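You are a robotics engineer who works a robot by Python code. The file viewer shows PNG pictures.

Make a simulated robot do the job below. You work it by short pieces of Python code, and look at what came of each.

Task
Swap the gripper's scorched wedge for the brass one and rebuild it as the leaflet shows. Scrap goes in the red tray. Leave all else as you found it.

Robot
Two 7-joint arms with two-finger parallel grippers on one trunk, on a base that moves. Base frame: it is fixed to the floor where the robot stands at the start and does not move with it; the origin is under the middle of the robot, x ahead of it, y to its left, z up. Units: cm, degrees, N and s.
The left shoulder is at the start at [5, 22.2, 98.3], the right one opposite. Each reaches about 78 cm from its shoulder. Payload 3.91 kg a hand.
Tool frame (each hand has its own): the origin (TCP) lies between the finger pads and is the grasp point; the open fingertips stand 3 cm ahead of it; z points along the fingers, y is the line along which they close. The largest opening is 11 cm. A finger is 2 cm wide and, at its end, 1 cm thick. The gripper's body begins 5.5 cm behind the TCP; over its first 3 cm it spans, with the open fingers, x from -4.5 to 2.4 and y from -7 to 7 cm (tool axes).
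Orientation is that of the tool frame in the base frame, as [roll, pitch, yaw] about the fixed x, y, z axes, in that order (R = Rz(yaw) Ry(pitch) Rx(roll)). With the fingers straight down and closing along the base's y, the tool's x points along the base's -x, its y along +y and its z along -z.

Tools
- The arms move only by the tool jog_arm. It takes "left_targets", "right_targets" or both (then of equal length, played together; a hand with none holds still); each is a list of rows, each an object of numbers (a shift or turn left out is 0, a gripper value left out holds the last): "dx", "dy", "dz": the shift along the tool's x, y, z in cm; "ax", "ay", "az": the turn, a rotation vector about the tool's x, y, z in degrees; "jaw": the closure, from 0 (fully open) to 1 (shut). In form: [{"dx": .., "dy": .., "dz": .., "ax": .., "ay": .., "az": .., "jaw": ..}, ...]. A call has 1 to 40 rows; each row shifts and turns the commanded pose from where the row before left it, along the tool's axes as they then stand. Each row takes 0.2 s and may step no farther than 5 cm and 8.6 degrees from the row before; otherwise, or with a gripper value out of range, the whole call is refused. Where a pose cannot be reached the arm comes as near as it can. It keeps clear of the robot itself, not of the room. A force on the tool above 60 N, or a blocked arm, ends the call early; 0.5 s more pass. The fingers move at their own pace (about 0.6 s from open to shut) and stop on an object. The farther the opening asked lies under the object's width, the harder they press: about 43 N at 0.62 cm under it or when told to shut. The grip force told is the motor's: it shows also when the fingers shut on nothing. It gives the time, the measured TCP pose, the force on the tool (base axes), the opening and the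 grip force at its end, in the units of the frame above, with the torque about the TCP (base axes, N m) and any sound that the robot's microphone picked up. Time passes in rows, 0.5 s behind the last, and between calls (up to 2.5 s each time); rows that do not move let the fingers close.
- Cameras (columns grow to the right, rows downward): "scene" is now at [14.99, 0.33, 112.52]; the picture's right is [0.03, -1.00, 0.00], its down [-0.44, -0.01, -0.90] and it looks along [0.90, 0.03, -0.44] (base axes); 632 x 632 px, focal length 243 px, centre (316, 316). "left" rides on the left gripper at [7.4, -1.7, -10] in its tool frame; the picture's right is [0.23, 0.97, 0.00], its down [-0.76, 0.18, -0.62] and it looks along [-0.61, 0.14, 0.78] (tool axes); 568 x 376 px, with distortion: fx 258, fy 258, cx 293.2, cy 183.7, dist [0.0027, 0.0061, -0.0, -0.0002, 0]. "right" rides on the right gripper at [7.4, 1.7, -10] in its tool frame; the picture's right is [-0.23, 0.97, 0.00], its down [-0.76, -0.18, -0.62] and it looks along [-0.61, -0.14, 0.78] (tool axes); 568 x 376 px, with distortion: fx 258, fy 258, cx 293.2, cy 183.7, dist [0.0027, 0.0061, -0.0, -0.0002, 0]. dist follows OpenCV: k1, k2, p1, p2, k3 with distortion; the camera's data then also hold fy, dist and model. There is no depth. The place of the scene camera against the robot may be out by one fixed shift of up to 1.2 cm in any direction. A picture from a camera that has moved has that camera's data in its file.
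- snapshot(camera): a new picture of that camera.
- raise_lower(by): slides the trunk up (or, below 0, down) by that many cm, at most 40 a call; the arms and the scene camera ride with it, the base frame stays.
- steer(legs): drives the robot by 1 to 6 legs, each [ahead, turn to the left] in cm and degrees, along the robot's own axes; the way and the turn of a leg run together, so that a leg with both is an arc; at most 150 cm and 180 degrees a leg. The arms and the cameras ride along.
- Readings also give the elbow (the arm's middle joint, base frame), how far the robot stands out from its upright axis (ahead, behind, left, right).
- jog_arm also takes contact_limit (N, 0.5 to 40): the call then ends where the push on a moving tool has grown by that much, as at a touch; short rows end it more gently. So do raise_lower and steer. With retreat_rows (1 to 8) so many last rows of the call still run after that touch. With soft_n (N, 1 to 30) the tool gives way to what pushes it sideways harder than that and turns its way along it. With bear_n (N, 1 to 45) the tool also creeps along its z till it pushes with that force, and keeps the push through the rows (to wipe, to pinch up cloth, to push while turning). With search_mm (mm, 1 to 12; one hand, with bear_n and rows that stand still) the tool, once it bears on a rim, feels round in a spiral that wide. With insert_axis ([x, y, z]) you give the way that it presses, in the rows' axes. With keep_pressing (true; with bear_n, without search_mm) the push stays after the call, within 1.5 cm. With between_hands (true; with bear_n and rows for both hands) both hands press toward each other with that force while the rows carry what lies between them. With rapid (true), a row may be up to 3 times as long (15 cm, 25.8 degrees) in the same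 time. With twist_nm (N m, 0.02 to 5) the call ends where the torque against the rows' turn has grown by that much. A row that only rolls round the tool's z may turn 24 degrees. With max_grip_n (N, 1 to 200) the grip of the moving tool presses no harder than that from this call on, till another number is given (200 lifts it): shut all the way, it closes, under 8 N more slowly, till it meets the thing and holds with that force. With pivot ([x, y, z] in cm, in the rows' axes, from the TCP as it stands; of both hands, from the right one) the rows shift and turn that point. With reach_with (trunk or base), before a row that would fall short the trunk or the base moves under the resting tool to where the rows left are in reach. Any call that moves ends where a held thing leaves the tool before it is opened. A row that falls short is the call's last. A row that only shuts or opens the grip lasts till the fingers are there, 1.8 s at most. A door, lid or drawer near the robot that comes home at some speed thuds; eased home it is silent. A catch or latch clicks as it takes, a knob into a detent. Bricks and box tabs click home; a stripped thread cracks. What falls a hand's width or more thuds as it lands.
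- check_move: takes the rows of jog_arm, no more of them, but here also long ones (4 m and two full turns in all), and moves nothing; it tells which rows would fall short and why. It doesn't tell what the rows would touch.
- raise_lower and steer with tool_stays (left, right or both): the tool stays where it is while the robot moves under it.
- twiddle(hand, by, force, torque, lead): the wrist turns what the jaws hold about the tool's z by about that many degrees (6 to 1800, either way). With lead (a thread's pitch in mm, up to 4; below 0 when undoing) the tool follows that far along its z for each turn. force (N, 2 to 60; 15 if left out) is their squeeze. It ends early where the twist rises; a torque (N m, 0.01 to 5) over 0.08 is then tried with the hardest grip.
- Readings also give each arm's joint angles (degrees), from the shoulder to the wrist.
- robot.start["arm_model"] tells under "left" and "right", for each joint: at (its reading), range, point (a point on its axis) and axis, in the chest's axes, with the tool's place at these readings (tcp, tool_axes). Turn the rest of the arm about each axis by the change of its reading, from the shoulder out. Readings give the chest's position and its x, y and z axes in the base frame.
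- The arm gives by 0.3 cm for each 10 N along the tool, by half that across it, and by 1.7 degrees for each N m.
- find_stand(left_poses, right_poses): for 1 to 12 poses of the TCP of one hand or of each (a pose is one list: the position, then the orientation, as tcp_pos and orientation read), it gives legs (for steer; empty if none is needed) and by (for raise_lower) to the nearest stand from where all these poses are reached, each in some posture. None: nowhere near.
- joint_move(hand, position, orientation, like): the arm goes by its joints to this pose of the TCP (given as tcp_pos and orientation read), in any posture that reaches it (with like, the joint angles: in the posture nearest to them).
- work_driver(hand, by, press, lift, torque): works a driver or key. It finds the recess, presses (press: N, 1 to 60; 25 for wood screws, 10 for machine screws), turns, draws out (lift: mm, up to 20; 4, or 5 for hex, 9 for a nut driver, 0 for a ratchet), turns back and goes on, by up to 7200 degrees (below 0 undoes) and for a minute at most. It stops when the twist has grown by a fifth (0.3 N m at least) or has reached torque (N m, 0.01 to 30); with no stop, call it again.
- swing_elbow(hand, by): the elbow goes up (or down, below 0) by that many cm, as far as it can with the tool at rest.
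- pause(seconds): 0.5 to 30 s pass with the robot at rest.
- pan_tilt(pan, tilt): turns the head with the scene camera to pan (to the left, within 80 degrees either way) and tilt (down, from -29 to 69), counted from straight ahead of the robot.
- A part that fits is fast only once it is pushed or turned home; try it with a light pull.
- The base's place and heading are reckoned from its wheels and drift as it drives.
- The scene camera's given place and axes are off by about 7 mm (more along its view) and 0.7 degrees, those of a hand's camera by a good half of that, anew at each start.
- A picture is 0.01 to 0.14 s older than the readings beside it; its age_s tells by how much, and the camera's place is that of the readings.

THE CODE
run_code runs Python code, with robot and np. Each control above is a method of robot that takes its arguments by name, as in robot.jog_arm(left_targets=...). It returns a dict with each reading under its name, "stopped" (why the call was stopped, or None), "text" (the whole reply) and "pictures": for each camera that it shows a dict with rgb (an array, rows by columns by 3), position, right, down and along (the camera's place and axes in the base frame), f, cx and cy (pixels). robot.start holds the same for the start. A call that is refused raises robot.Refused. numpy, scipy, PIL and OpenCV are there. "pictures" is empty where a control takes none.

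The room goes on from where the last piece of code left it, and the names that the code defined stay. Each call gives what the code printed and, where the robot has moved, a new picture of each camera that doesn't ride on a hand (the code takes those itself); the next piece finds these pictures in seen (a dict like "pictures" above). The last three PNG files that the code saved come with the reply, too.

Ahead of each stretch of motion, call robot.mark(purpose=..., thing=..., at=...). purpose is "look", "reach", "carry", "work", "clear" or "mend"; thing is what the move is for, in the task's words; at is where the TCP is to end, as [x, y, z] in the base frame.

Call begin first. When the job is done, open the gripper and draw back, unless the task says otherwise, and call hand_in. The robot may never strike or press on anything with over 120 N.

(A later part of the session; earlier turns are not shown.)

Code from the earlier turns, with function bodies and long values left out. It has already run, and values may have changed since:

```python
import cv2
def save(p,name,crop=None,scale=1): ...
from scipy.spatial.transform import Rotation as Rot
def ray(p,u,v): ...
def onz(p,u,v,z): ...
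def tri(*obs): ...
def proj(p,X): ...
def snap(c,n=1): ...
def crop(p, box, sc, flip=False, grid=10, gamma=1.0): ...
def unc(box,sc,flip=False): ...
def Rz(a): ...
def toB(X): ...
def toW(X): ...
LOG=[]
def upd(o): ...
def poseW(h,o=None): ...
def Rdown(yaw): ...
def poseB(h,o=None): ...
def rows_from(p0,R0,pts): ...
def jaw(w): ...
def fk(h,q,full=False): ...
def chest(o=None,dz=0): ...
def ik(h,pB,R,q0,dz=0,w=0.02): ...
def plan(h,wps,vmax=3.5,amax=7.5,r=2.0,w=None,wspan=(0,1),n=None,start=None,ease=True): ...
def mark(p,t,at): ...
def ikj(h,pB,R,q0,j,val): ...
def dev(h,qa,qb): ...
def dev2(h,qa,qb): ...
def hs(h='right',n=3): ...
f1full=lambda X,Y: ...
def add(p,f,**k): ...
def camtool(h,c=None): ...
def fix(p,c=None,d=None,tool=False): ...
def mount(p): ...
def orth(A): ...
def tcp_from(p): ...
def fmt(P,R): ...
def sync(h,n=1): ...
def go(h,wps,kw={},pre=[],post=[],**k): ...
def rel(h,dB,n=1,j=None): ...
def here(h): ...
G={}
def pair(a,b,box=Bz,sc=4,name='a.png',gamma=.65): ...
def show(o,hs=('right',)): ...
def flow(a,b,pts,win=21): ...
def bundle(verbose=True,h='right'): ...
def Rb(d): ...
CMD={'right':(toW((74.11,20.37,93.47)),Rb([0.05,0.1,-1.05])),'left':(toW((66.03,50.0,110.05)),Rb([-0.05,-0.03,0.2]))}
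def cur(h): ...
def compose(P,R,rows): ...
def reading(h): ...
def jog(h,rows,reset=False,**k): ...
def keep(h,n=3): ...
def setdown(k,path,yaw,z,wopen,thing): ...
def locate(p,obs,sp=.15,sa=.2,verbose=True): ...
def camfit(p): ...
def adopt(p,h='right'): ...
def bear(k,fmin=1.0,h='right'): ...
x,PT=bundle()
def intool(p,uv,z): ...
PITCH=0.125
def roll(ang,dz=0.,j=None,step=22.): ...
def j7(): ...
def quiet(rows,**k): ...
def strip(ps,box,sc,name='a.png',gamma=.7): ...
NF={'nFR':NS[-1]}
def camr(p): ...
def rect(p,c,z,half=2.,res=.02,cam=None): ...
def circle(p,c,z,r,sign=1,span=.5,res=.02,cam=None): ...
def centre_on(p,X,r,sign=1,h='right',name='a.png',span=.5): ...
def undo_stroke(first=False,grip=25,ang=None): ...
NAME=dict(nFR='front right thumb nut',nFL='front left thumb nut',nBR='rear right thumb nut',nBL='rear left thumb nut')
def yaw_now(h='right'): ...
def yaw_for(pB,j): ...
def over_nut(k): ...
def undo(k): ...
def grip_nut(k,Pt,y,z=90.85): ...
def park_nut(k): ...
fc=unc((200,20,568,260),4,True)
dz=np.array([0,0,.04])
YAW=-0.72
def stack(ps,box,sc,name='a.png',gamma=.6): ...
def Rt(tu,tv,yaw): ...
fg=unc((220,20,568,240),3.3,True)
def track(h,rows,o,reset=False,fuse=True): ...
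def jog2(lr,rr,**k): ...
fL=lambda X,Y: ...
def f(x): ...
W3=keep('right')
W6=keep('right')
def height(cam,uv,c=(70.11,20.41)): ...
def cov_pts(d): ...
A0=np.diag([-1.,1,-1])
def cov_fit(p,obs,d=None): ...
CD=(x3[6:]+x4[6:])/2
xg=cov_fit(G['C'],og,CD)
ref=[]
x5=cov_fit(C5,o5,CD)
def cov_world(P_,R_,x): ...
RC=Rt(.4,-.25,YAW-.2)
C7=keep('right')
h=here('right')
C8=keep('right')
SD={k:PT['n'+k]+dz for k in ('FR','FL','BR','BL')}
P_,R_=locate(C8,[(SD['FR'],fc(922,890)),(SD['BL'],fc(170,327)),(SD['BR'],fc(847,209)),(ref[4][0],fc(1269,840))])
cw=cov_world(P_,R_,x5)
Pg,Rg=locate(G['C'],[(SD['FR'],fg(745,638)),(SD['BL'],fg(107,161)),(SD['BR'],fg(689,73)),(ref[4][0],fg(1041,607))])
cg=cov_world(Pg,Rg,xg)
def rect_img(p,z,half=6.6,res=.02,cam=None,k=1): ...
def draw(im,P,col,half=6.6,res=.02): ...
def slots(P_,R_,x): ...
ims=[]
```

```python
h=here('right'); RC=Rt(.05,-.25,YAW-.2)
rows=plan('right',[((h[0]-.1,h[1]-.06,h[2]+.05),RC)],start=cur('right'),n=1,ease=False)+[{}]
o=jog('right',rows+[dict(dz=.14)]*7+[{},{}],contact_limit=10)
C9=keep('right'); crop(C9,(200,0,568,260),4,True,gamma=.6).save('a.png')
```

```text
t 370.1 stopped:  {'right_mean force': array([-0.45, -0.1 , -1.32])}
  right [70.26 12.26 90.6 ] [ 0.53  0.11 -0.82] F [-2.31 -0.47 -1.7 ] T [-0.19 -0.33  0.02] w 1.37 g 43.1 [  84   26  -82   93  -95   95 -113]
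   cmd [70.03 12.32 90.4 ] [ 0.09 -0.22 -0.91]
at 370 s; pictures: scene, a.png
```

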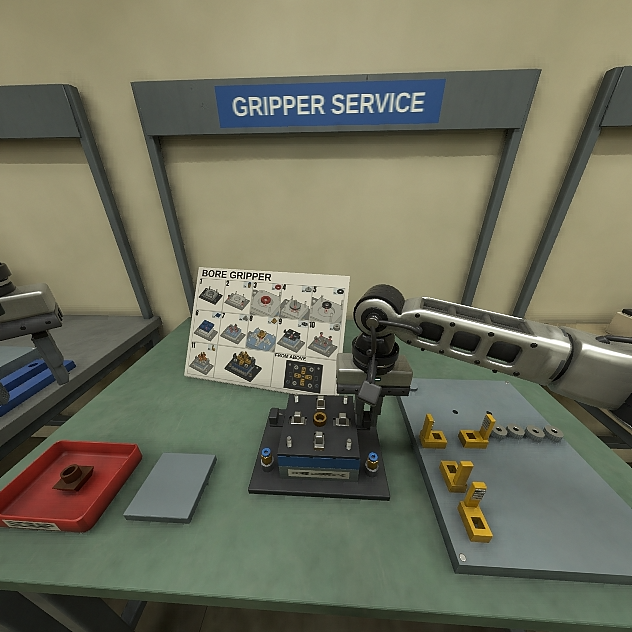

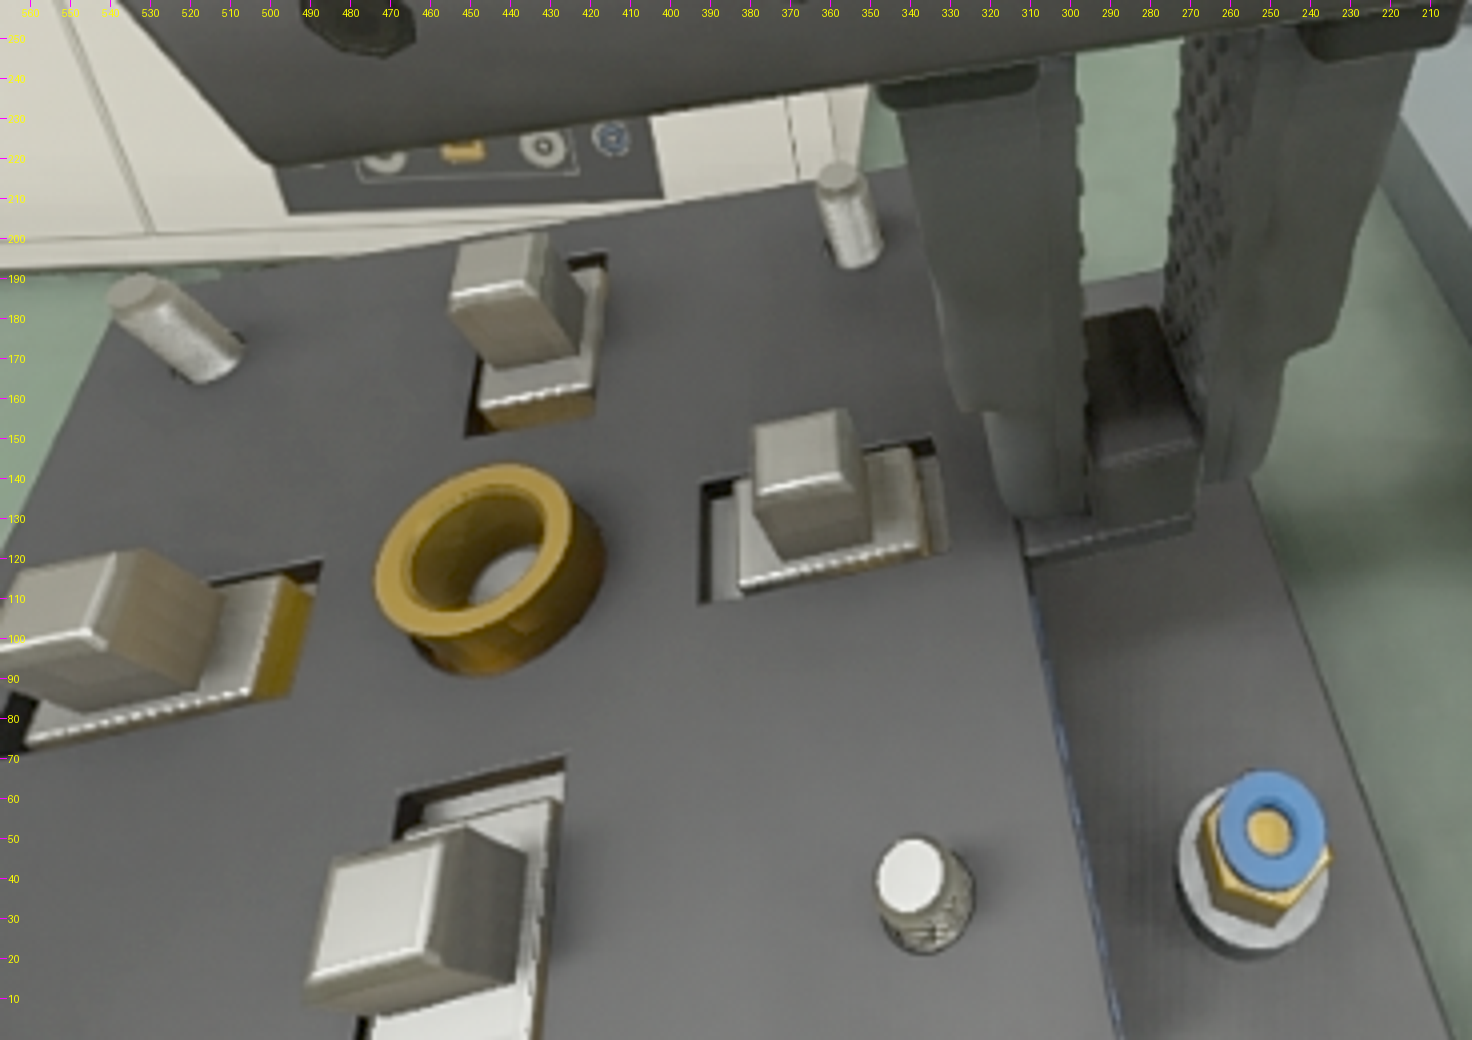

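```python
mark('clear','cover',(70.0,12.3,95))
jog('right',[dict(jaw=jaw(2.8),ax=0),{}]); C10=keep('right')
stack([G['C'],C10],(220,20,568,240),3.3,'b.png')
NP=dict(nFR=(72.3,-13.28),nBL=(72.4,-16.66),nFL=(72.08,-20.0),nBR=(72.15,-23.45))
ZN=84.15
def over_plate_nut(k,first=None):
    h=here('right'); y0=yaw_now(); s=np.array(NP[k]); mark('reach',NAME[k],(*s,85.95))
    if y0>90: y0-=360
    if first is not None: y0=first
    pre=h[:2]*.12+s*.88
    go('right',[((h[0],h[1],95),y0),((*(h[:2]+s)/2,96.5),(y0-91)/2),((*pre,95.5),y0*.05-91*.95),((*s,92.5),-91),((*s,88.3),-91)],r=2,amax=8.3,w=3.8,wspan=(.25,1))
    q=keep('right'); C,sc,im=circle(q,(*s,ZN),ZN,.48); cam,(P,R)=camr(q); print('nut at',C,'score',sc,'hand',toB(P))
    save(im.astype(np.uint8),'a.png',None,3)
    return C,sc,P
C,sc,P=over_plate_nut('nFR')
```

```text
t 372.4 stopped:  {'right_mean force': array([-0.33,  0.15, -0.54])}
  right [70.26 12.27 90.82] [ 0.05  0.06 -0.8 ] F [-0.59 -0.15  0.6 ] T [ 0.02 -0.    0.01] w 2.76 g 0.0 [  84   26  -82   93  -95   95 -113]
   cmd [70.07 12.32 90.45] [ 0.08 -0.2  -0.9 ]
t 376.2 stopped:  
  right [ 72.5  -13.31  88.48] [ -0.2    0.04 -90.83] F [-0.51  0.65  0.6 ] T [-0.03 -0.01  0.03] w 3.77 g 0.1 [ 78  58 -78  89 -96  92 -59]
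   cmd [ 72.32 -13.28  88.33] [ -0.02   0.01 -90.98]
nut at [ 72.18 -13.24  84.15] score 0.9999989517343012 hand [ 72.46 -13.26  88.49]
at 376 s; pictures: scene, b.png, a.png
```

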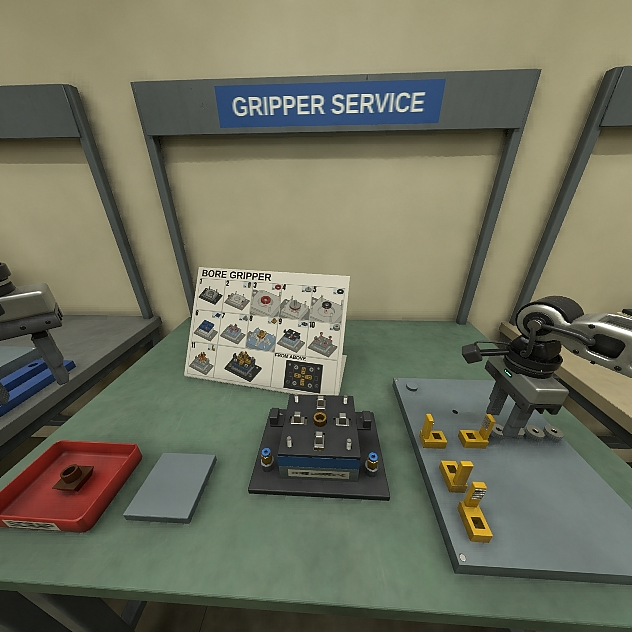

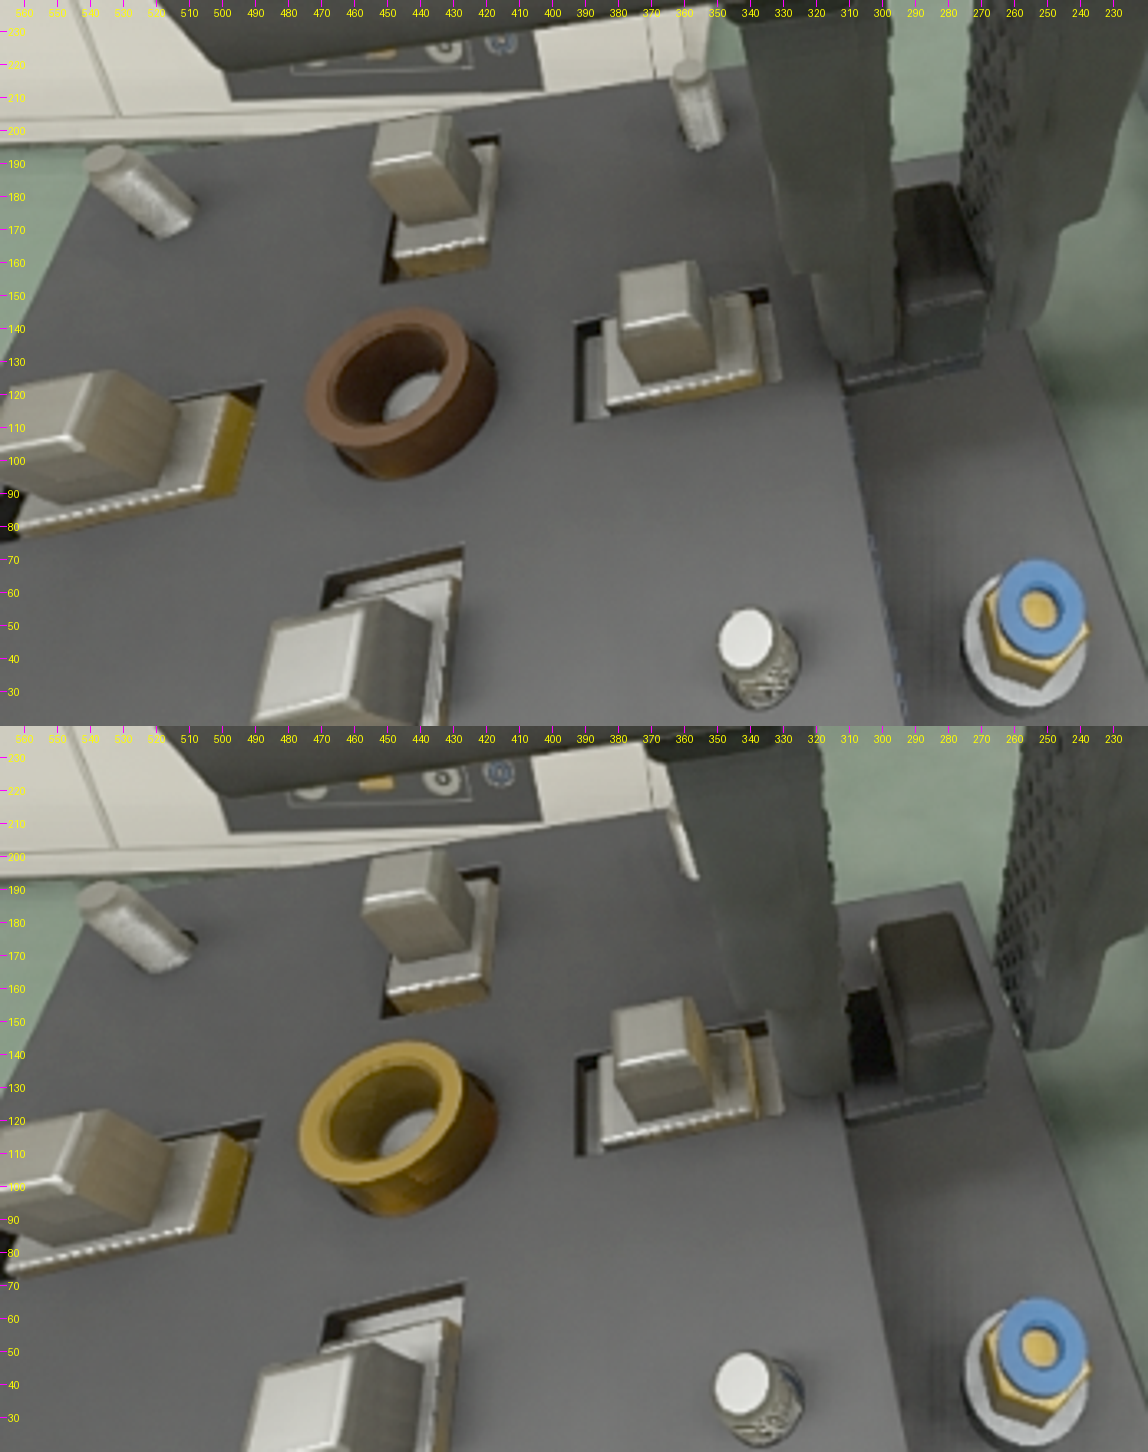

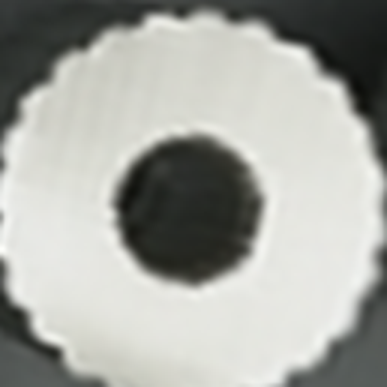

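```python
def nut_in_tool(p,zt):
    cam,(P,R)=camr(p); c=toB(P+R.apply([0,0,zt])); C,sc,im=circle(p,c,c[2],.48,span=.4)
    return R.inv().apply(toW(C)-P),sc
IN={}
def pick_nut(k,C,P):
    CMD['right']=(P,CMD['right'][1])
    o=go('right',[((C[0],C[1],87),-91),((C[0],C[1],86.0),-91)],vmax=1.2,post=[dict(jaw=1.0),{},{}],kw=dict(max_grip_n=20))
    q=keep('right'); G[k+'2']=q; zt=toB(reading('right')[0])[2]-ZN
    IN[k],sc=nut_in_tool(q,zt); print('in tool',IN[k],sc); return 2.4<o['right_grip_width']<2.75
def yaw_for(pB,j):
    q,e=ikj('right',pB,Rdown(-90),np.array([88,20,-85,90,-90,93,-20.]),2,-84); return -90-(j-q[6])
YN={}
def to_stud(k):
    t=PT[k]; y=yaw_for((t[0],t[1],92),-160); YN[k]=y; h=here('right'); mark('carry',NAME[k],(t[0],t[1],91.4))
    pre=h[:2]*.88+t[:2]*.12
    go('right',[((h[0],h[1],92.5),-91),((*pre,95.5),-91*.95+y*.05),((t[0],t[1],95.5),y),((t[0],t[1],93.0),y)],r=2,amax=8.3)
    return keep('right')
if pick_nut('nFR',C,P):
    q=to_stud('nFR'); crop(q,(100,20,480,260),3.8,True,gamma=.6).save('a.png')
```

```text
t 379.0 stopped:  {'right_mean force': array([ 0.21,  0.03, -0.11])}
  right [ 72.24 -13.28  85.84] [ -0.13   0.07 -90.76] F [-0.93  0.13 -0.7 ] T [-0.01  0.03  0.02] w 2.55 g 20.9 [ 76  58 -79  89 -98  89 -58]
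   cmd [ 72.19 -13.24  85.97] [ -0.02   0.01 -90.98]
in tool [ 0.02 -0.    1.64] 0.9999978358635563
t 384.1 stopped:  
  right [65.17 15.64 92.9 ] [-0.07  0.26 58.04] F [ 0.47  0.43 -0.4 ] T [-0.06 -0.05 -0.01] w 2.55 g 21.5 [  85   23  -80  101  -93   98 -160]
   cmd [65.25 15.67 92.99] [-0.01  0.02 58.21]
at 384 s; pictures: scene, a.png
```

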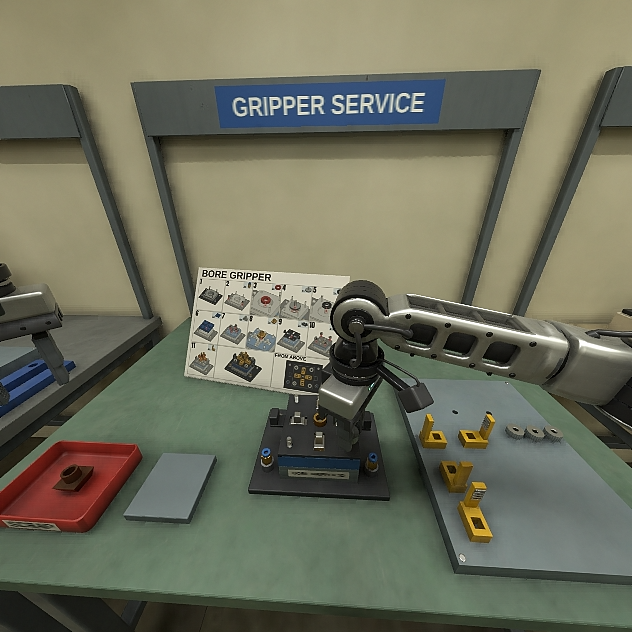

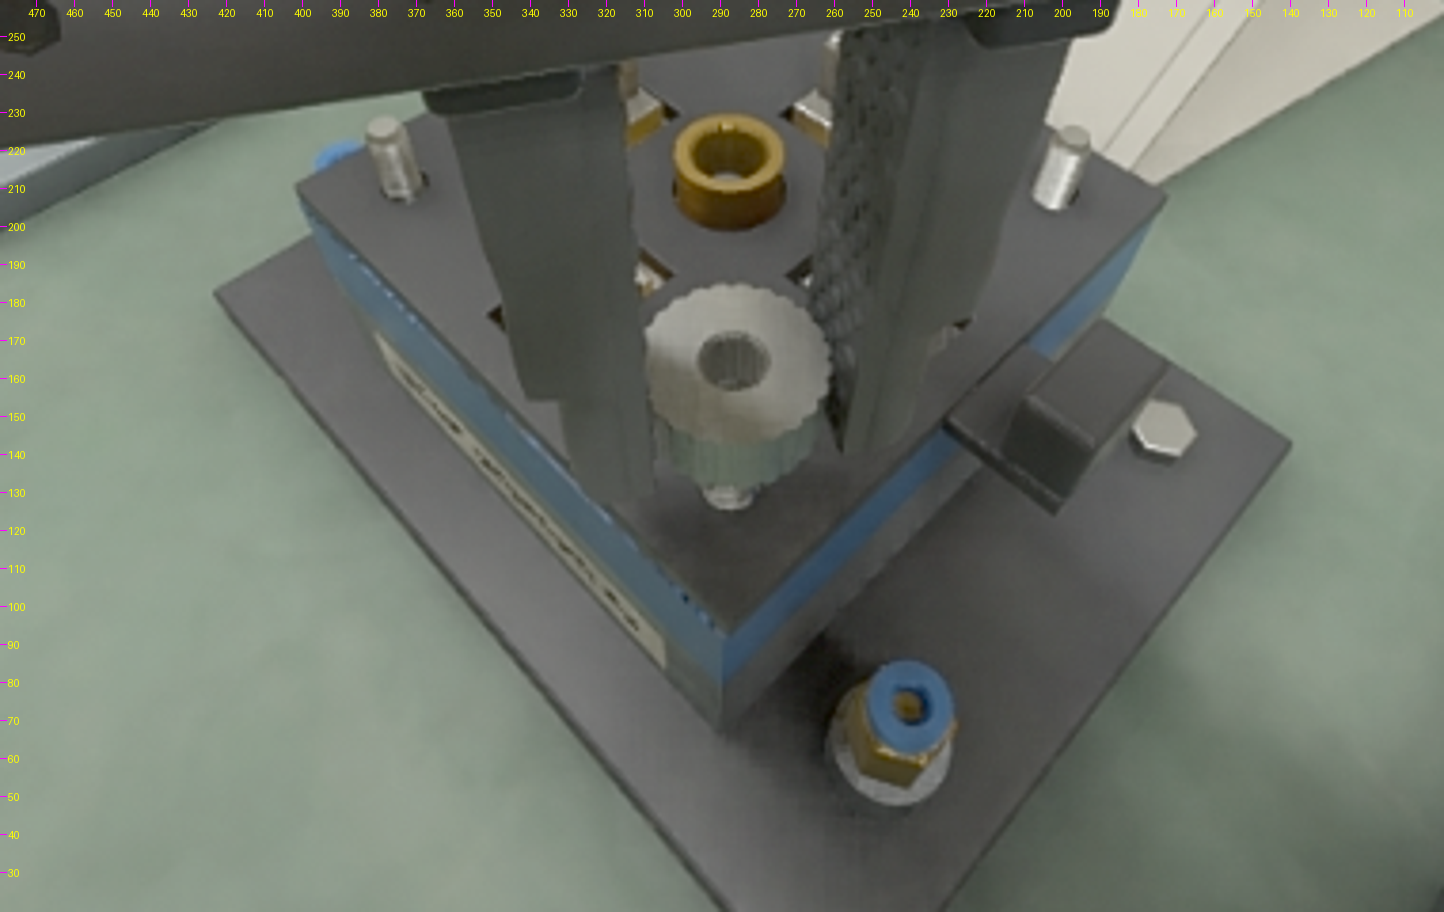

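```python
fq=unc((100,20,480,260),3.8,True)
COL=np.array([70.11,20.41,88.52]); BLUER=ref[4][0]
def slip_on(k,q,obs):
    P_,R_=locate(q,obs); off=toB(R_.apply([IN[k][0],IN[k][1],0]))
    CMD['right']=(P_,CMD['right'][1]); t=PT[k]-off; y=YN[k]
    o=go('right',[((t[0],t[1],92.6),y),((t[0],t[1],90.9),y)],n=11,ease=False,r=.1,post=[{},{}],kw=dict(contact_limit=4))
    return o
o=slip_on('nFR',q,[(SD['FL'],fq(382,127)),(SD['BR'],fq(1072,137)),(COL,fq(729,154)),(BLUER,fq(910,704))])
q2=keep('right'); strip([NF['nFR'],q2],(230,90,345,200),6)
```

```text
fit [65.16 15.49 93.  ] [-0.16  0.31 58.02] res [-0.4 -0.2 -0.1 -0.1  0.6  0.6 -0.1 -0.3]
t 385.7 stopped: stopped in row 6 (right hand): the force on the tool changed by as much as was asked; the commanded pose now l 
  right [65.25 15.65 92.17] [-0.06  0.3  57.97] F [-0.62 -0.82 -0.6 ] T [-0.    0.03  0.02] w 2.55 g 21.1 [  84   22  -81  101  -94   98 -160]
   cmd [65.27 15.7  92.18] [-0.01  0.03 58.2 ]
at 386 s; pictures: scene, a.png
```

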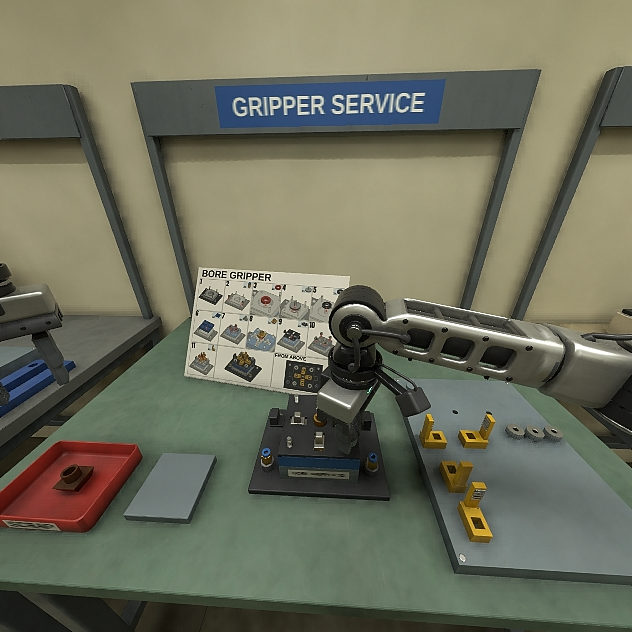

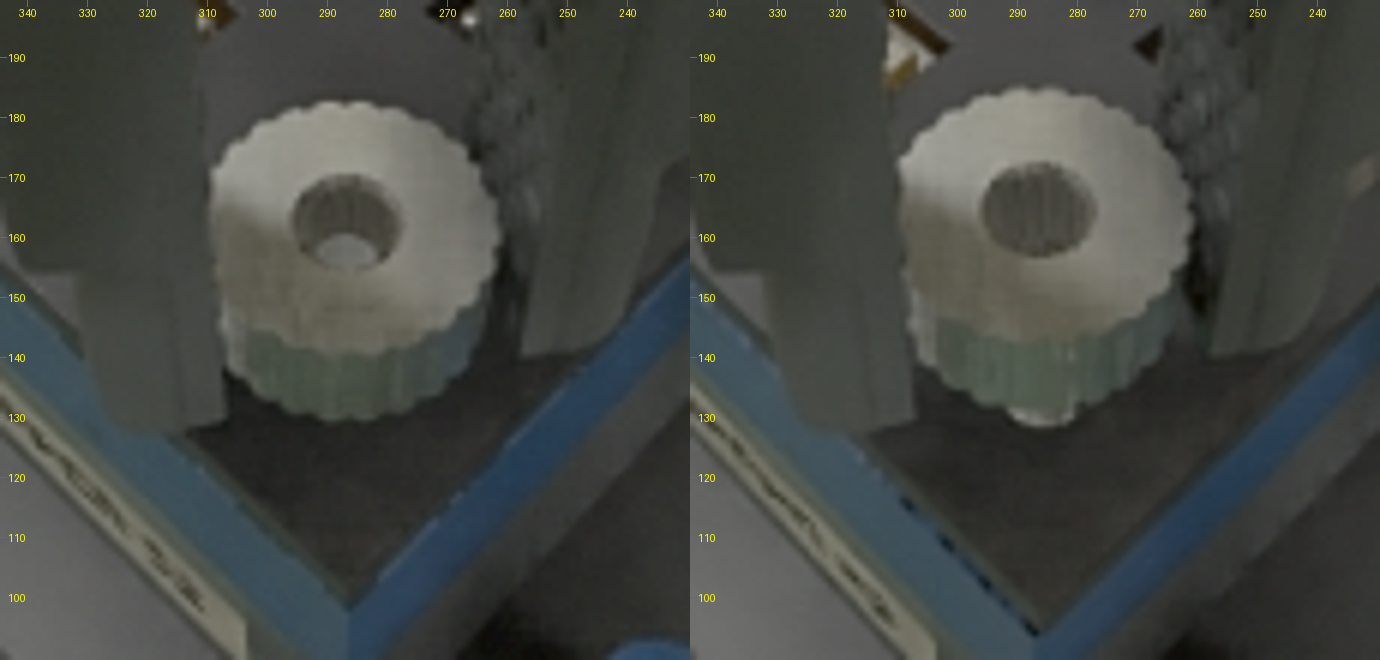

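```python
crop(q2,(100,20,480,260),3.8,True,gamma=.6).save('a.png')
pts=np.array([fq(382,127),fq(1072,137),fq(729,154),fq(910,704)])
pred=proj(camr(q2)[0],[toW(X) for X in (SD['FL'],SD['BR'],COL,BLUER)])
ga=cv2.cvtColor(q['rgb'],cv2.COLOR_RGB2GRAY);gb=cv2.cvtColor(q2['rgb'],cv2.COLOR_RGB2GRAY)
n_,s_,e_=cv2.calcOpticalFlowPyrLK(ga,gb,(pts-.5).astype(np.float32).reshape(-1,1,2),(pred-.5).astype(np.float32).reshape(-1,1,2),winSize=(13,13),maxLevel=0,flags=cv2.OPTFLOW_USE_INITIAL_FLOW,criteria=(3,50,.001))
n_=n_.reshape(-1,2)+.5; print(n_-pred)
P_,R_=locate(q2,list(zip((SD['FL'],SD['BR'],COL,BLUER),n_)))
print('nut bottom',toB(P_+R_.apply([IN['nFR'][0],IN['nFR'][1],3.15])),'stud',SD['FR'])
```

```text
[[-0.01 -0.89]
 [ 1.86 -0.83]
 [-0.21 -1.5 ]
 [ 0.99  1.27]]
fit [65.16 15.64 92.37] [-0.12  0.3  57.9 ] res [-0.4 -0.2 -0.2 -0.1  0.7  0.6 -0.  -0.3]
nut bottom [65.15 15.61 89.22] stud [65.26 15.68 89.05]
at 386 s; pictures: a.png
```

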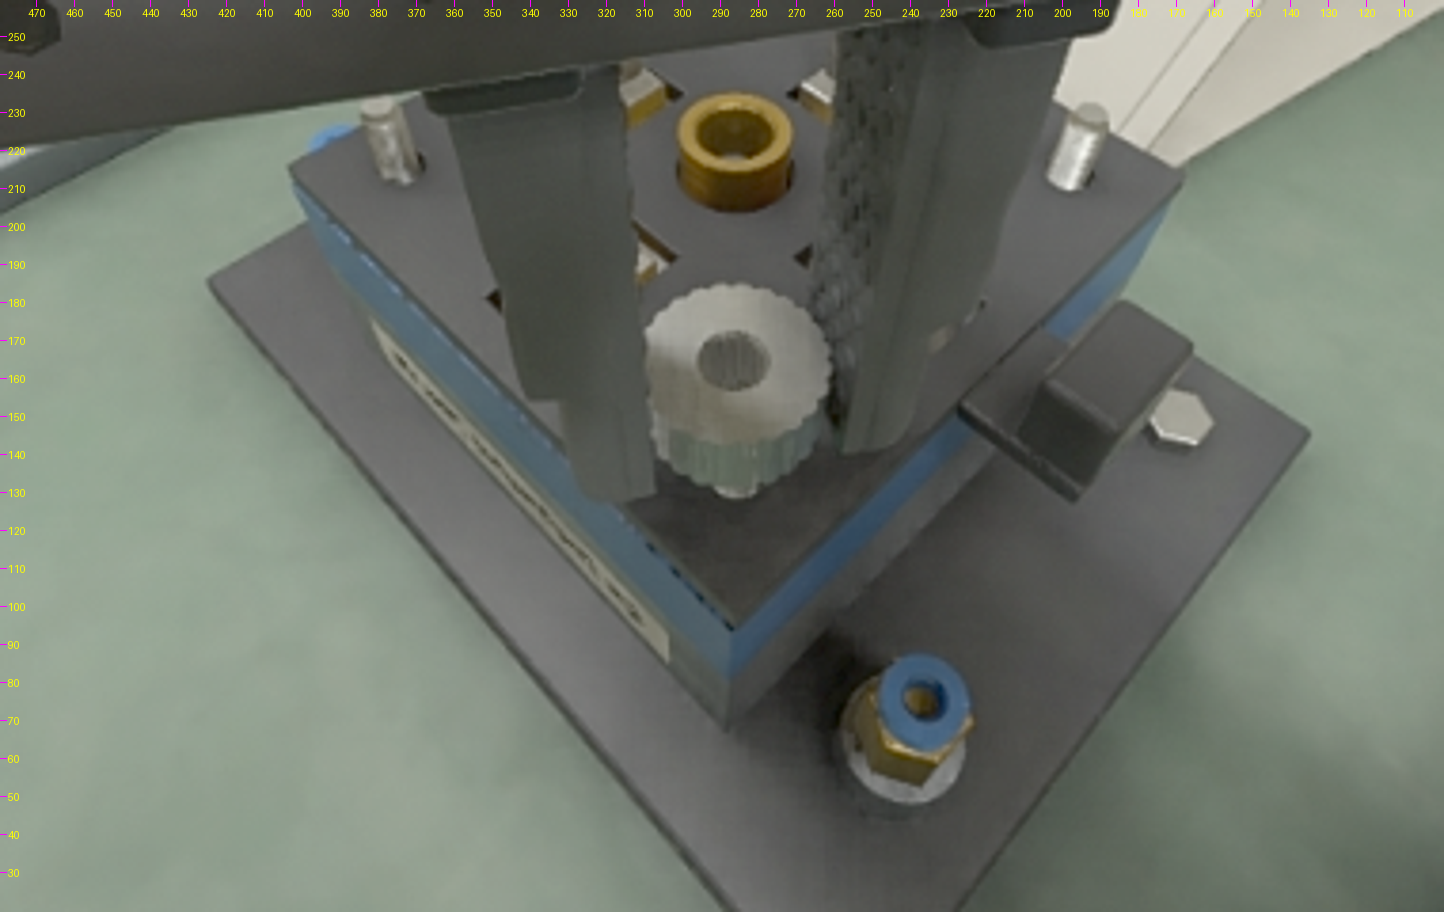

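```python
o=jog('right',rel('right',(.13,.07,.05))+[{}]+[dict(dz=.16)]*8+[{},{}],contact_limit=5)
q2=keep('right'); strip([NF['nFR'],q2],(230,90,345,200),6)
```

```text
t 387.2 stopped: stopped in row 5 (right hand): the force on the tool changed by as much as was asked; the commanded pose now l 
  right [65.28 15.77 92.41] [-0.16  0.5  58.04] F [ 0.37 -0.6   0.5 ] T [-0.05 -0.02  0.02] w 2.55 g 21.4 [  85   22  -81  101  -94   98 -160]
   cmd [65.37 15.77 92.24] [-0.02  0.08 58.19]
at 387 s; pictures: scene, a.png
```

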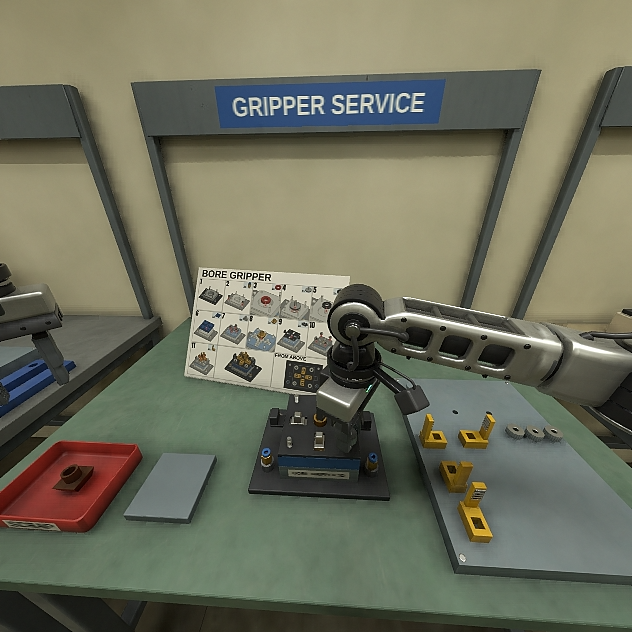

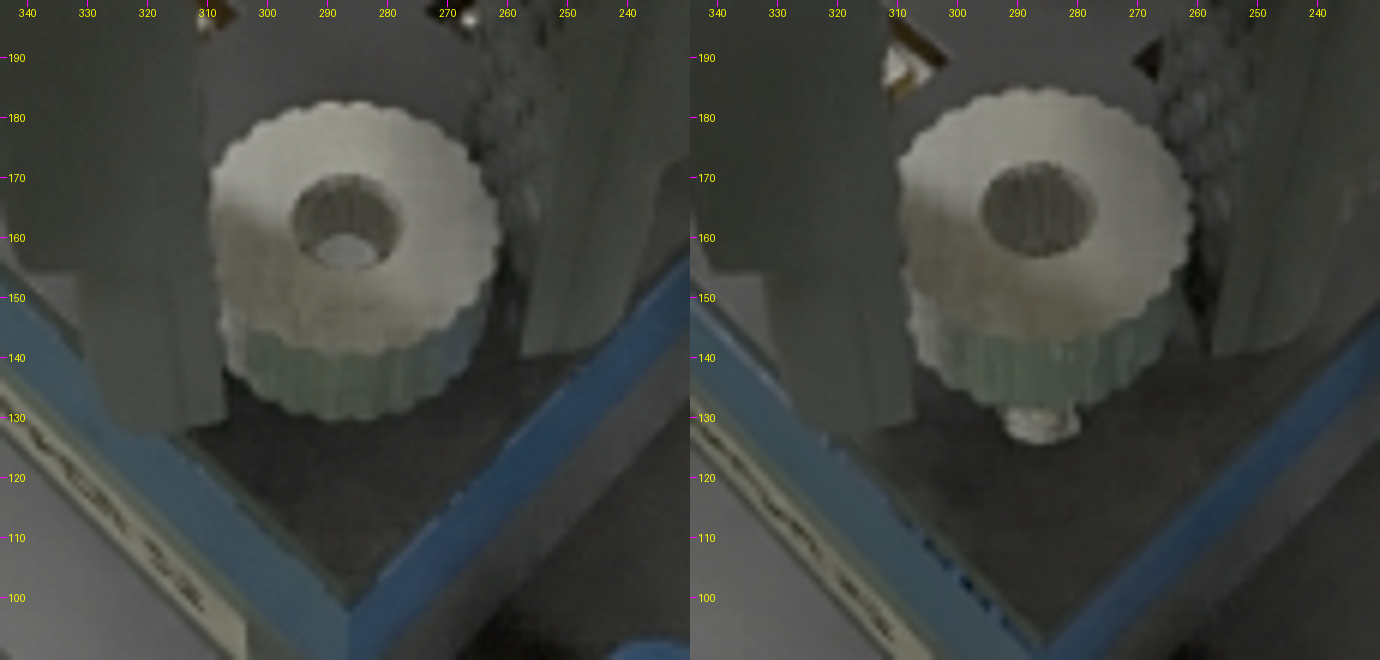

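```python
def relocate(q0,q1,X,uv0,win=13):
    pts=np.array(uv0); pred=pts+proj(camr(q1)[0],[toW(x_) for x_ in X])-proj(camr(q0)[0],[toW(x_) for x_ in X])
    ga=cv2.cvtColor(q0['rgb'],cv2.COLOR_RGB2GRAY);gb=cv2.cvtColor(q1['rgb'],cv2.COLOR_RGB2GRAY)
    n_,s_,e_=cv2.calcOpticalFlowPyrLK(ga,gb,(pts-.5).astype(np.float32).reshape(-1,1,2),(pred-.5).astype(np.float32).reshape(-1,1,2),winSize=(win,win),maxLevel=1,flags=cv2.OPTFLOW_USE_INITIAL_FLOW,criteria=(3,50,.001))
    return locate(q1,list(zip(X,n_.reshape(-1,2)+.5)))
XS=(SD['FL'],SD['BR'],COL,BLUER)
P_,R_=relocate(q,q2,XS,pts)
print('nut bottom',toB(P_+R_.apply([IN['nFR'][0],IN['nFR'][1],3.15])),'stud',SD['FR'])
for yy,zt in ((128.7,4.85),(125.8,4.85),(118,6.3)):
    print(intool(q2,(286.2,yy),zt))
for zt in (1.6,1.7,1.8,1.9): print(zt,nut_in_tool(q2,zt)[0], nut_in_tool(NF['nFR'],zt)[0])
cam,(P,R)=camr(q2)
for zt in (1.5,1.7,1.9):
    c=toB(P+R.apply([0,0,zt])); print(zt,[round(circle(q2,c,c[2],r_,span=.3)[1],3) for r_ in (.44,.48,.52)])
```

```text
fit [65.28 15.76 92.46] [-0.26  0.53 57.99] res [-0.5 -0.2 -0.2 -0.1  0.7  0.7 -0.1 -0.3]
nut bottom [65.27 15.71 89.31] stud [65.26 15.68 89.05]
[0.43 0.01 4.85]
[0.62 0.05 4.85]
[ 0.46 -0.02  6.3 ]
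1.6 [0.04 0.02 1.6 ] [0.17 0.08 1.6 ]
1.7 [-0.04  0.    1.7 ] [0.11 0.05 1.7 ]
1.8 [-0.1  -0.01  1.8 ] [0.05 0.04 1.8 ]
1.9 [-0.17 -0.04  1.9 ] [-0.01  0.03  1.9 ]
1.5 [np.float64(0.991), np.float64(0.992), np.float64(0.93)]
1.7 [np.float64(0.986), np.float64(0.992), np.float64(0.968)]
1.9 [np.float64(0.981), np.float64(0.991), np.float64(0.981)]
at 387 s; pictures: none, as the robot has not moved
```

```python
o=jog('right',[{}]*4,reset=True,bear_n=5,search_mm=3)
print(o['text'][-500:])
q3=keep('right'); strip([NF['nFR'],q3],(230,90,345,200),6)
P_,R_=relocate(q,q3,XS,pts)
```

```text
t 392.4 stopped: stopped in row 4 (right hand): it sank and bears again, or is held from two sides; the commanded pose is now t {'right_mean force': array([-1.89, -1.87,  3.46]), 'the right tool went since the first touch': [-0.19, -0.09, -1.04]}
  right [65.28 15.63 91.29] [ 0.08  0.21 58.14] F [-0.43 -0.52  0.3 ] T [-0.03 -0.03  0.03] w 2.55 g 21.6 [  84   23  -82  101  -95   97 -160]
   cmd [65.27 15.68 91.23] [ 0.04  0.2  58.17]
bout the tool's z of: [330.0, -10.0]
the right tool went since the first touch: [-0.19, -0.09, -1.04]
trunk travel left (down, up): [-34.1, 14.1]
robot x, y, heading: [30.02, 8.41, -23.9]
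stands out: [47.0, 29.3, 56.7, 37.6]
chest position: [30.19, 8.43, 109.89]
chest axes: [[0.9167, -0.3996, 0.0001], [0.3996, 0.9167, 0.0], [-0.0001, 0.0, 1.0]]
head pan, tilt: [1.7, 26.3]
stopped in row 4 (right hand): it sank and bears again, or is held from two sides; the commanded pose is now the measured one
fit [66.09 15.95 91.65] [ 3.56  1.75 53.67] res [-12.1  16.8   7.4   1.1  10.3  -7.4  -4.8  -8.8]
at 392 s; pictures: scene, a.png
```

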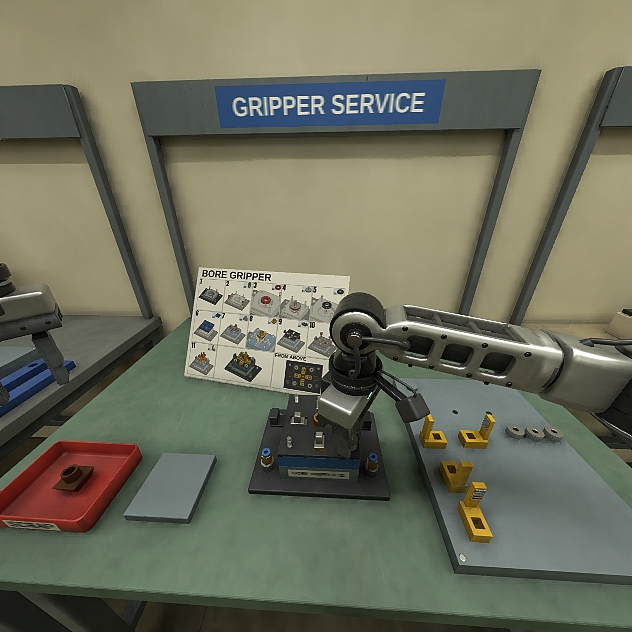

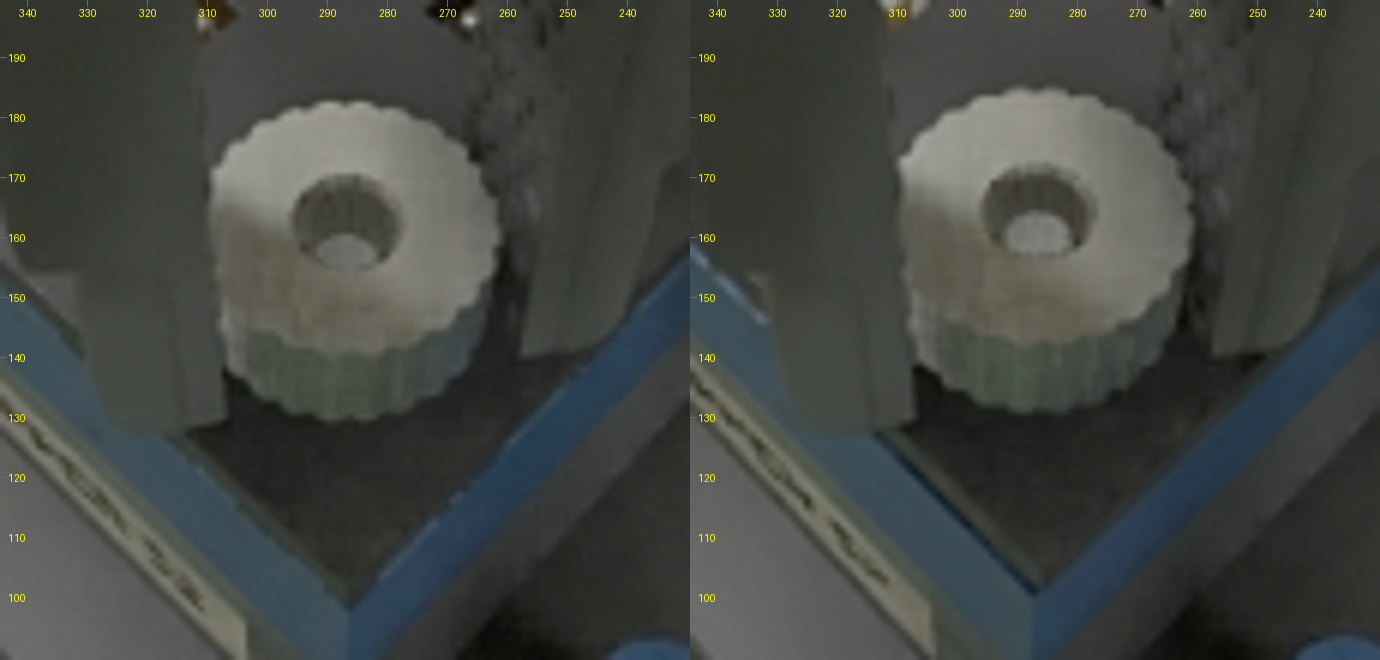

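```python
mark('work',NAME['nFR'],here('right'))
def z_sync():
    P,R=CMD['right']; Pm,_=reading('right'); CMD['right']=(np.array([P[0],P[1],Pm[2]]),R)
CMD['right']=(CMD['right'][0],Rb([0.02,0.1,58.17]))
o=quiet(roll(163-j7(),0,step=20)+[{},{}],bear_n=3,twist_nm=0.12); z_sync()
print(o['text'][-300:])
T=[q3,keep('right')]; strip(T,(250,110,325,195),8)
```

```text
396.5  p [65.22 15.64 91.17] [ 0.06  0.03 95.2 ] cmd [65.26 15.68 91.22] F [-0.26  0.16  2.35] Tz 0.04 w 2.55 j7 161.2  
 z of: [10.0, -330.0]
trunk travel left (down, up): [-34.1, 14.1]
robot x, y, heading: [30.02, 8.41, -23.9]
stands out: [46.7, 29.3, 56.7, 37.0]
chest position: [30.18, 8.44, 109.9]
chest axes: [[0.9167, -0.3996, 0.0001], [0.3996, 0.9167, -0.0001], [-0.0001, 0.0001, 1.0]]
head pan, tilt: [1.7, 26.3]
at 397 s; pictures: scene, a.png
```

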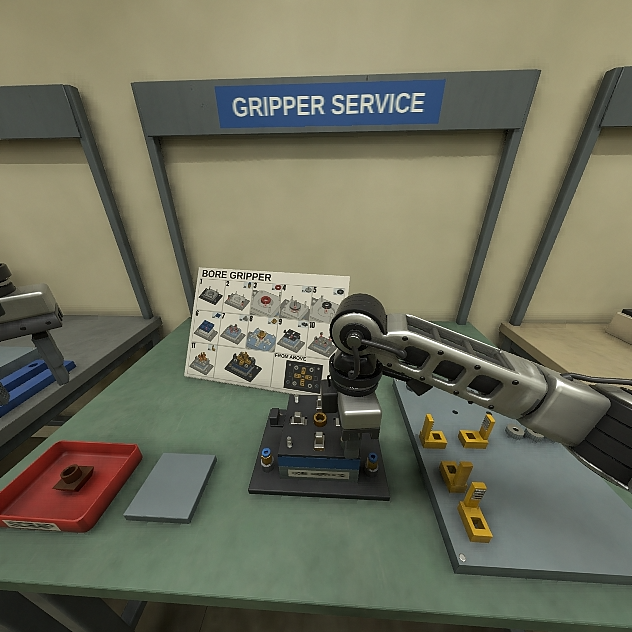

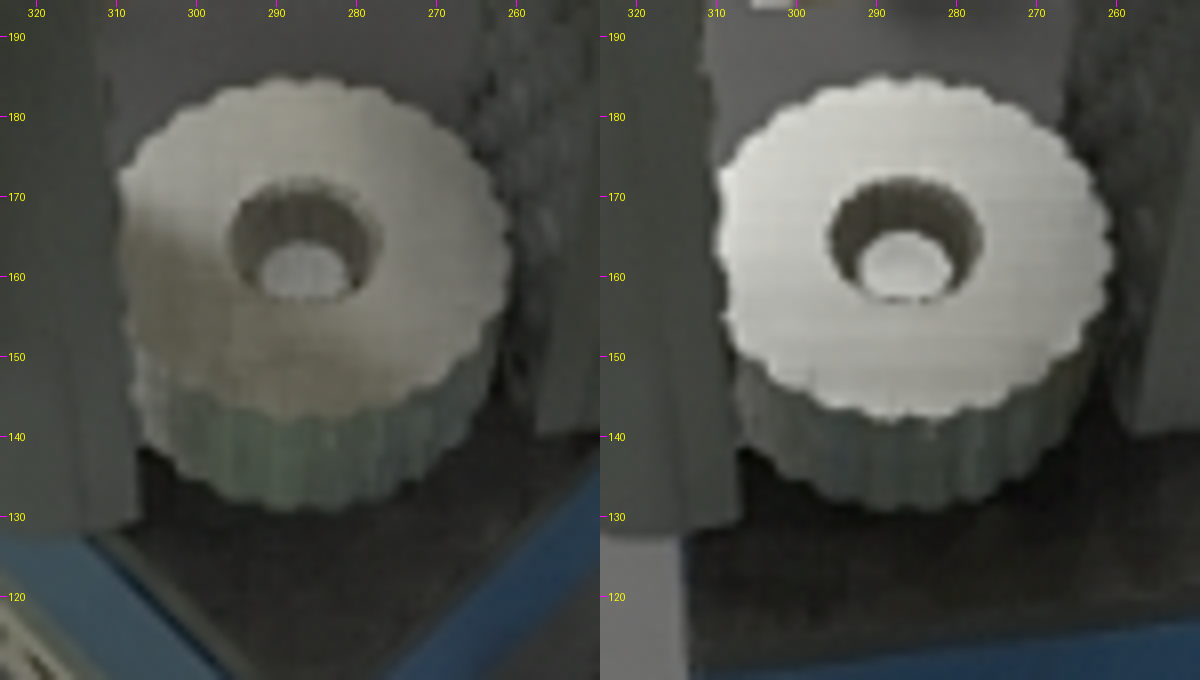

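```python
for e in LOG[-60::6]+[LOG[-1]]: print(round(e['t']),toB(e['right_elbow']),np.round(e['right_joint angles']))
```

```text
175 [ 59.11   1.15 110.9 ] [  90.   -3.  -92.   57.  -89.   88. -164.]
201 [ 45.87 -27.43 109.23] [ 86.  60. -95.  85. -91.  81. -64.]
239 [ 59.1   -2.74 110.79] [  90.    5.  -91.   87.  -90.   89. -164.]
261 [ 58.53  -8.36 111.6 ] [ 93.  16. -95.  76. -86.  86. 158.]
300 [ 58.31  -8.22 111.27] [  91.   16.  -88.   76.  -89.   93. -164.]
315 [ 57.   -13.65 110.2 ] [  88.   27.  -87.   93.  -91.   91. -113.]
332 [ 52.36 -20.83 106.53] [  80.   42.  -81.   76.  -97.   91. -101.]
347 [ 58.63  -6.12 107.  ] [ 84.  12. -83.  82. -97.  94. -64.]
363 [ 57.21 -13.28 108.32] [  86.   26.  -80.   92.  -93.   97. -113.]
379 [ 46.52 -26.36 105.8 ] [ 76.  58. -79.  89. -98.  89. -58.]
396 [ 56.73 -10.62 101.94] [  73.   20.  -69.  102. -104.  107.  161.]
at 397 s; pictures: none, as the robot has not moved
```

```python
quiet([dict(jaw=jaw(3.6))])
o=upd(robot.swing_elbow(hand='right',by=10)); show(o); print(toB(o['right_elbow']))
def on_stroke(ang=326,step=22,grip=15,tw=None,opened=False):
    rows=([] if opened else [dict(jaw=jaw(3.6))])+roll((163-ang)-j7())+[dict(jaw=1.0)]
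    if tw is None: return quiet(rows+roll(ang,PITCH*ang/360,step=step)+[{},{}],max_grip_n=grip)
    quiet(rows,max_grip_n=grip)
    return quiet(roll(163-j7(),PITCH*ang/360,step=step)+[{},{}],twist_nm=tw)
o=on_stroke(opened=True); T.append(keep('right'))
o=on_stroke(); T.append(keep('right')); print(toB(o['right_elbow']))
strip(T[1:]+[G['nFR']],(250,125,325,195),5)
```

```text
397.1  p [65.17 15.73 91.03] [ 0.02  0.01 95.14] cmd [65.25 15.68 91.15] F [-0.18  0.14  0.78] Tz 0.01 w 3.63 j7 161.3  
t 398.4 stopped:  
  right [65.25 15.64 91.11] [ 0.04  0.   95.22] F [ 0.03  0.67 -0.2 ] T [0.02 0.02 0.03] w 3.63 g 0.0 [ 93  23 -93 102 -88  87 163]
[ 57.36 -11.83 111.39]
406.4  p [65.19 15.71 90.94] [ 0.36  0.11 95.36] cmd [65.24 15.69 91.02] F [-0.18  2.63  0.28] Tz 0.02 w 2.6 j7 162.9  
415.2  p [65.2  15.75 90.85] [ 0.38  0.12 95.31] cmd [65.23 15.7  90.9 ] F [-0.57  0.58  0.4 ] Tz -0.05 w 2.57 j7 162.8  
[ 57.41 -12.04 111.08]
at 415 s; pictures: scene, a.png
```

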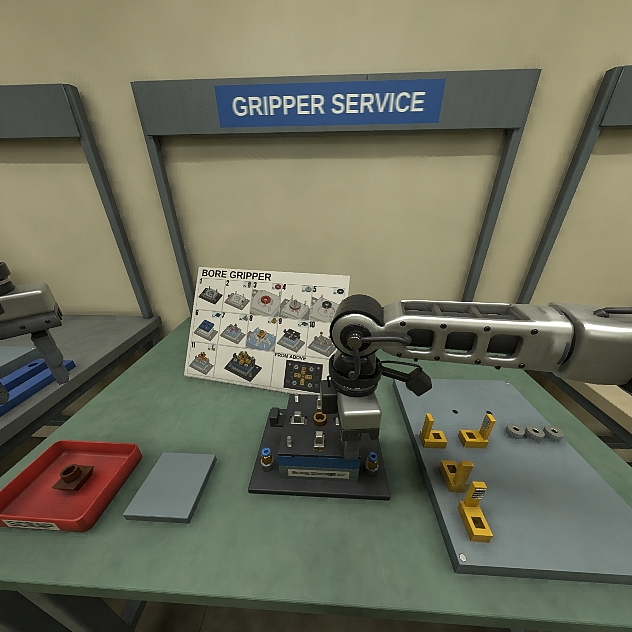

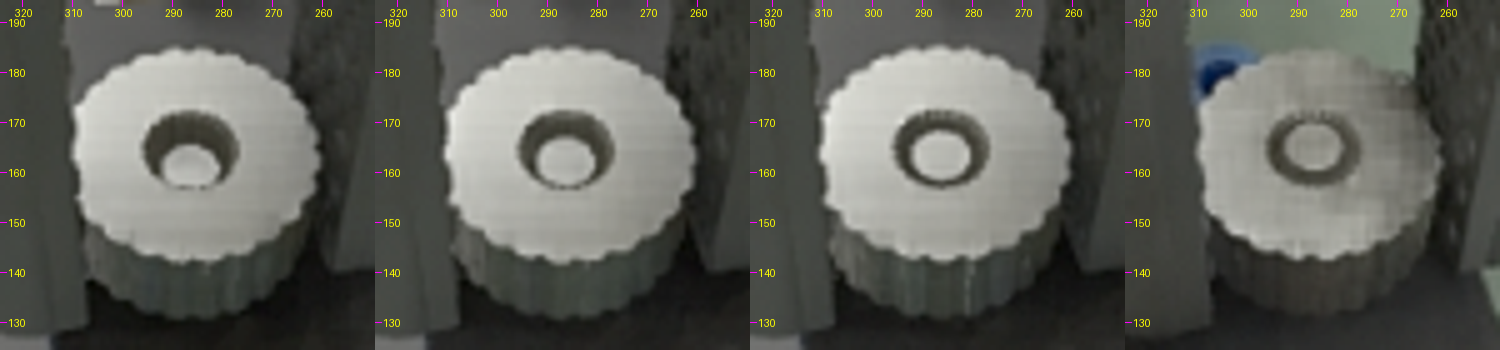

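```python
o=on_stroke(tw=0.08,step=18); T.append(keep('right'))
if not o['stopped']:
    o=on_stroke(ang=220,tw=0.08,step=10); T.append(keep('right'))
strip(T[-3:]+[G['nFR']],(250,125,325,195),5)
```

```text
420.4  p [65.09 15.65 90.8 ] [ 0.19  0.1  61.12] cmd [65.21 15.69 90.88] F [ 0.22 -0.01 -0.6 ] Tz -0.02 w 2.64 j7 -162.8  
424.9  p [65.26 15.65 90.7 ] [ 0.34 -0.11 95.39] cmd [65.22 15.68 90.76] F [ 0.08 -0.21  3.69] Tz 0.0 w 2.63 j7 162.8  
429.2  p [65.41 15.63 90.69] [  0.07   0.05 -44.65] cmd [65.25 15.68 90.75] F [-0.81  0.85 -0.5 ] Tz -0.02 w 2.55 j7 -57.1  
431.7 stopped in row 9 (right hand): the torque grew by the amount asked; the commanded pose is  p [65.24 15.64 90.62] [   0.09   -0.03 -119.84] cmd [65.25 15.67 90.71] F [-1.08 -0.04 -0.9 ] Tz -0.01 w 2.55 j7 18.3
at 432 s; pictures: scene, a.png
```

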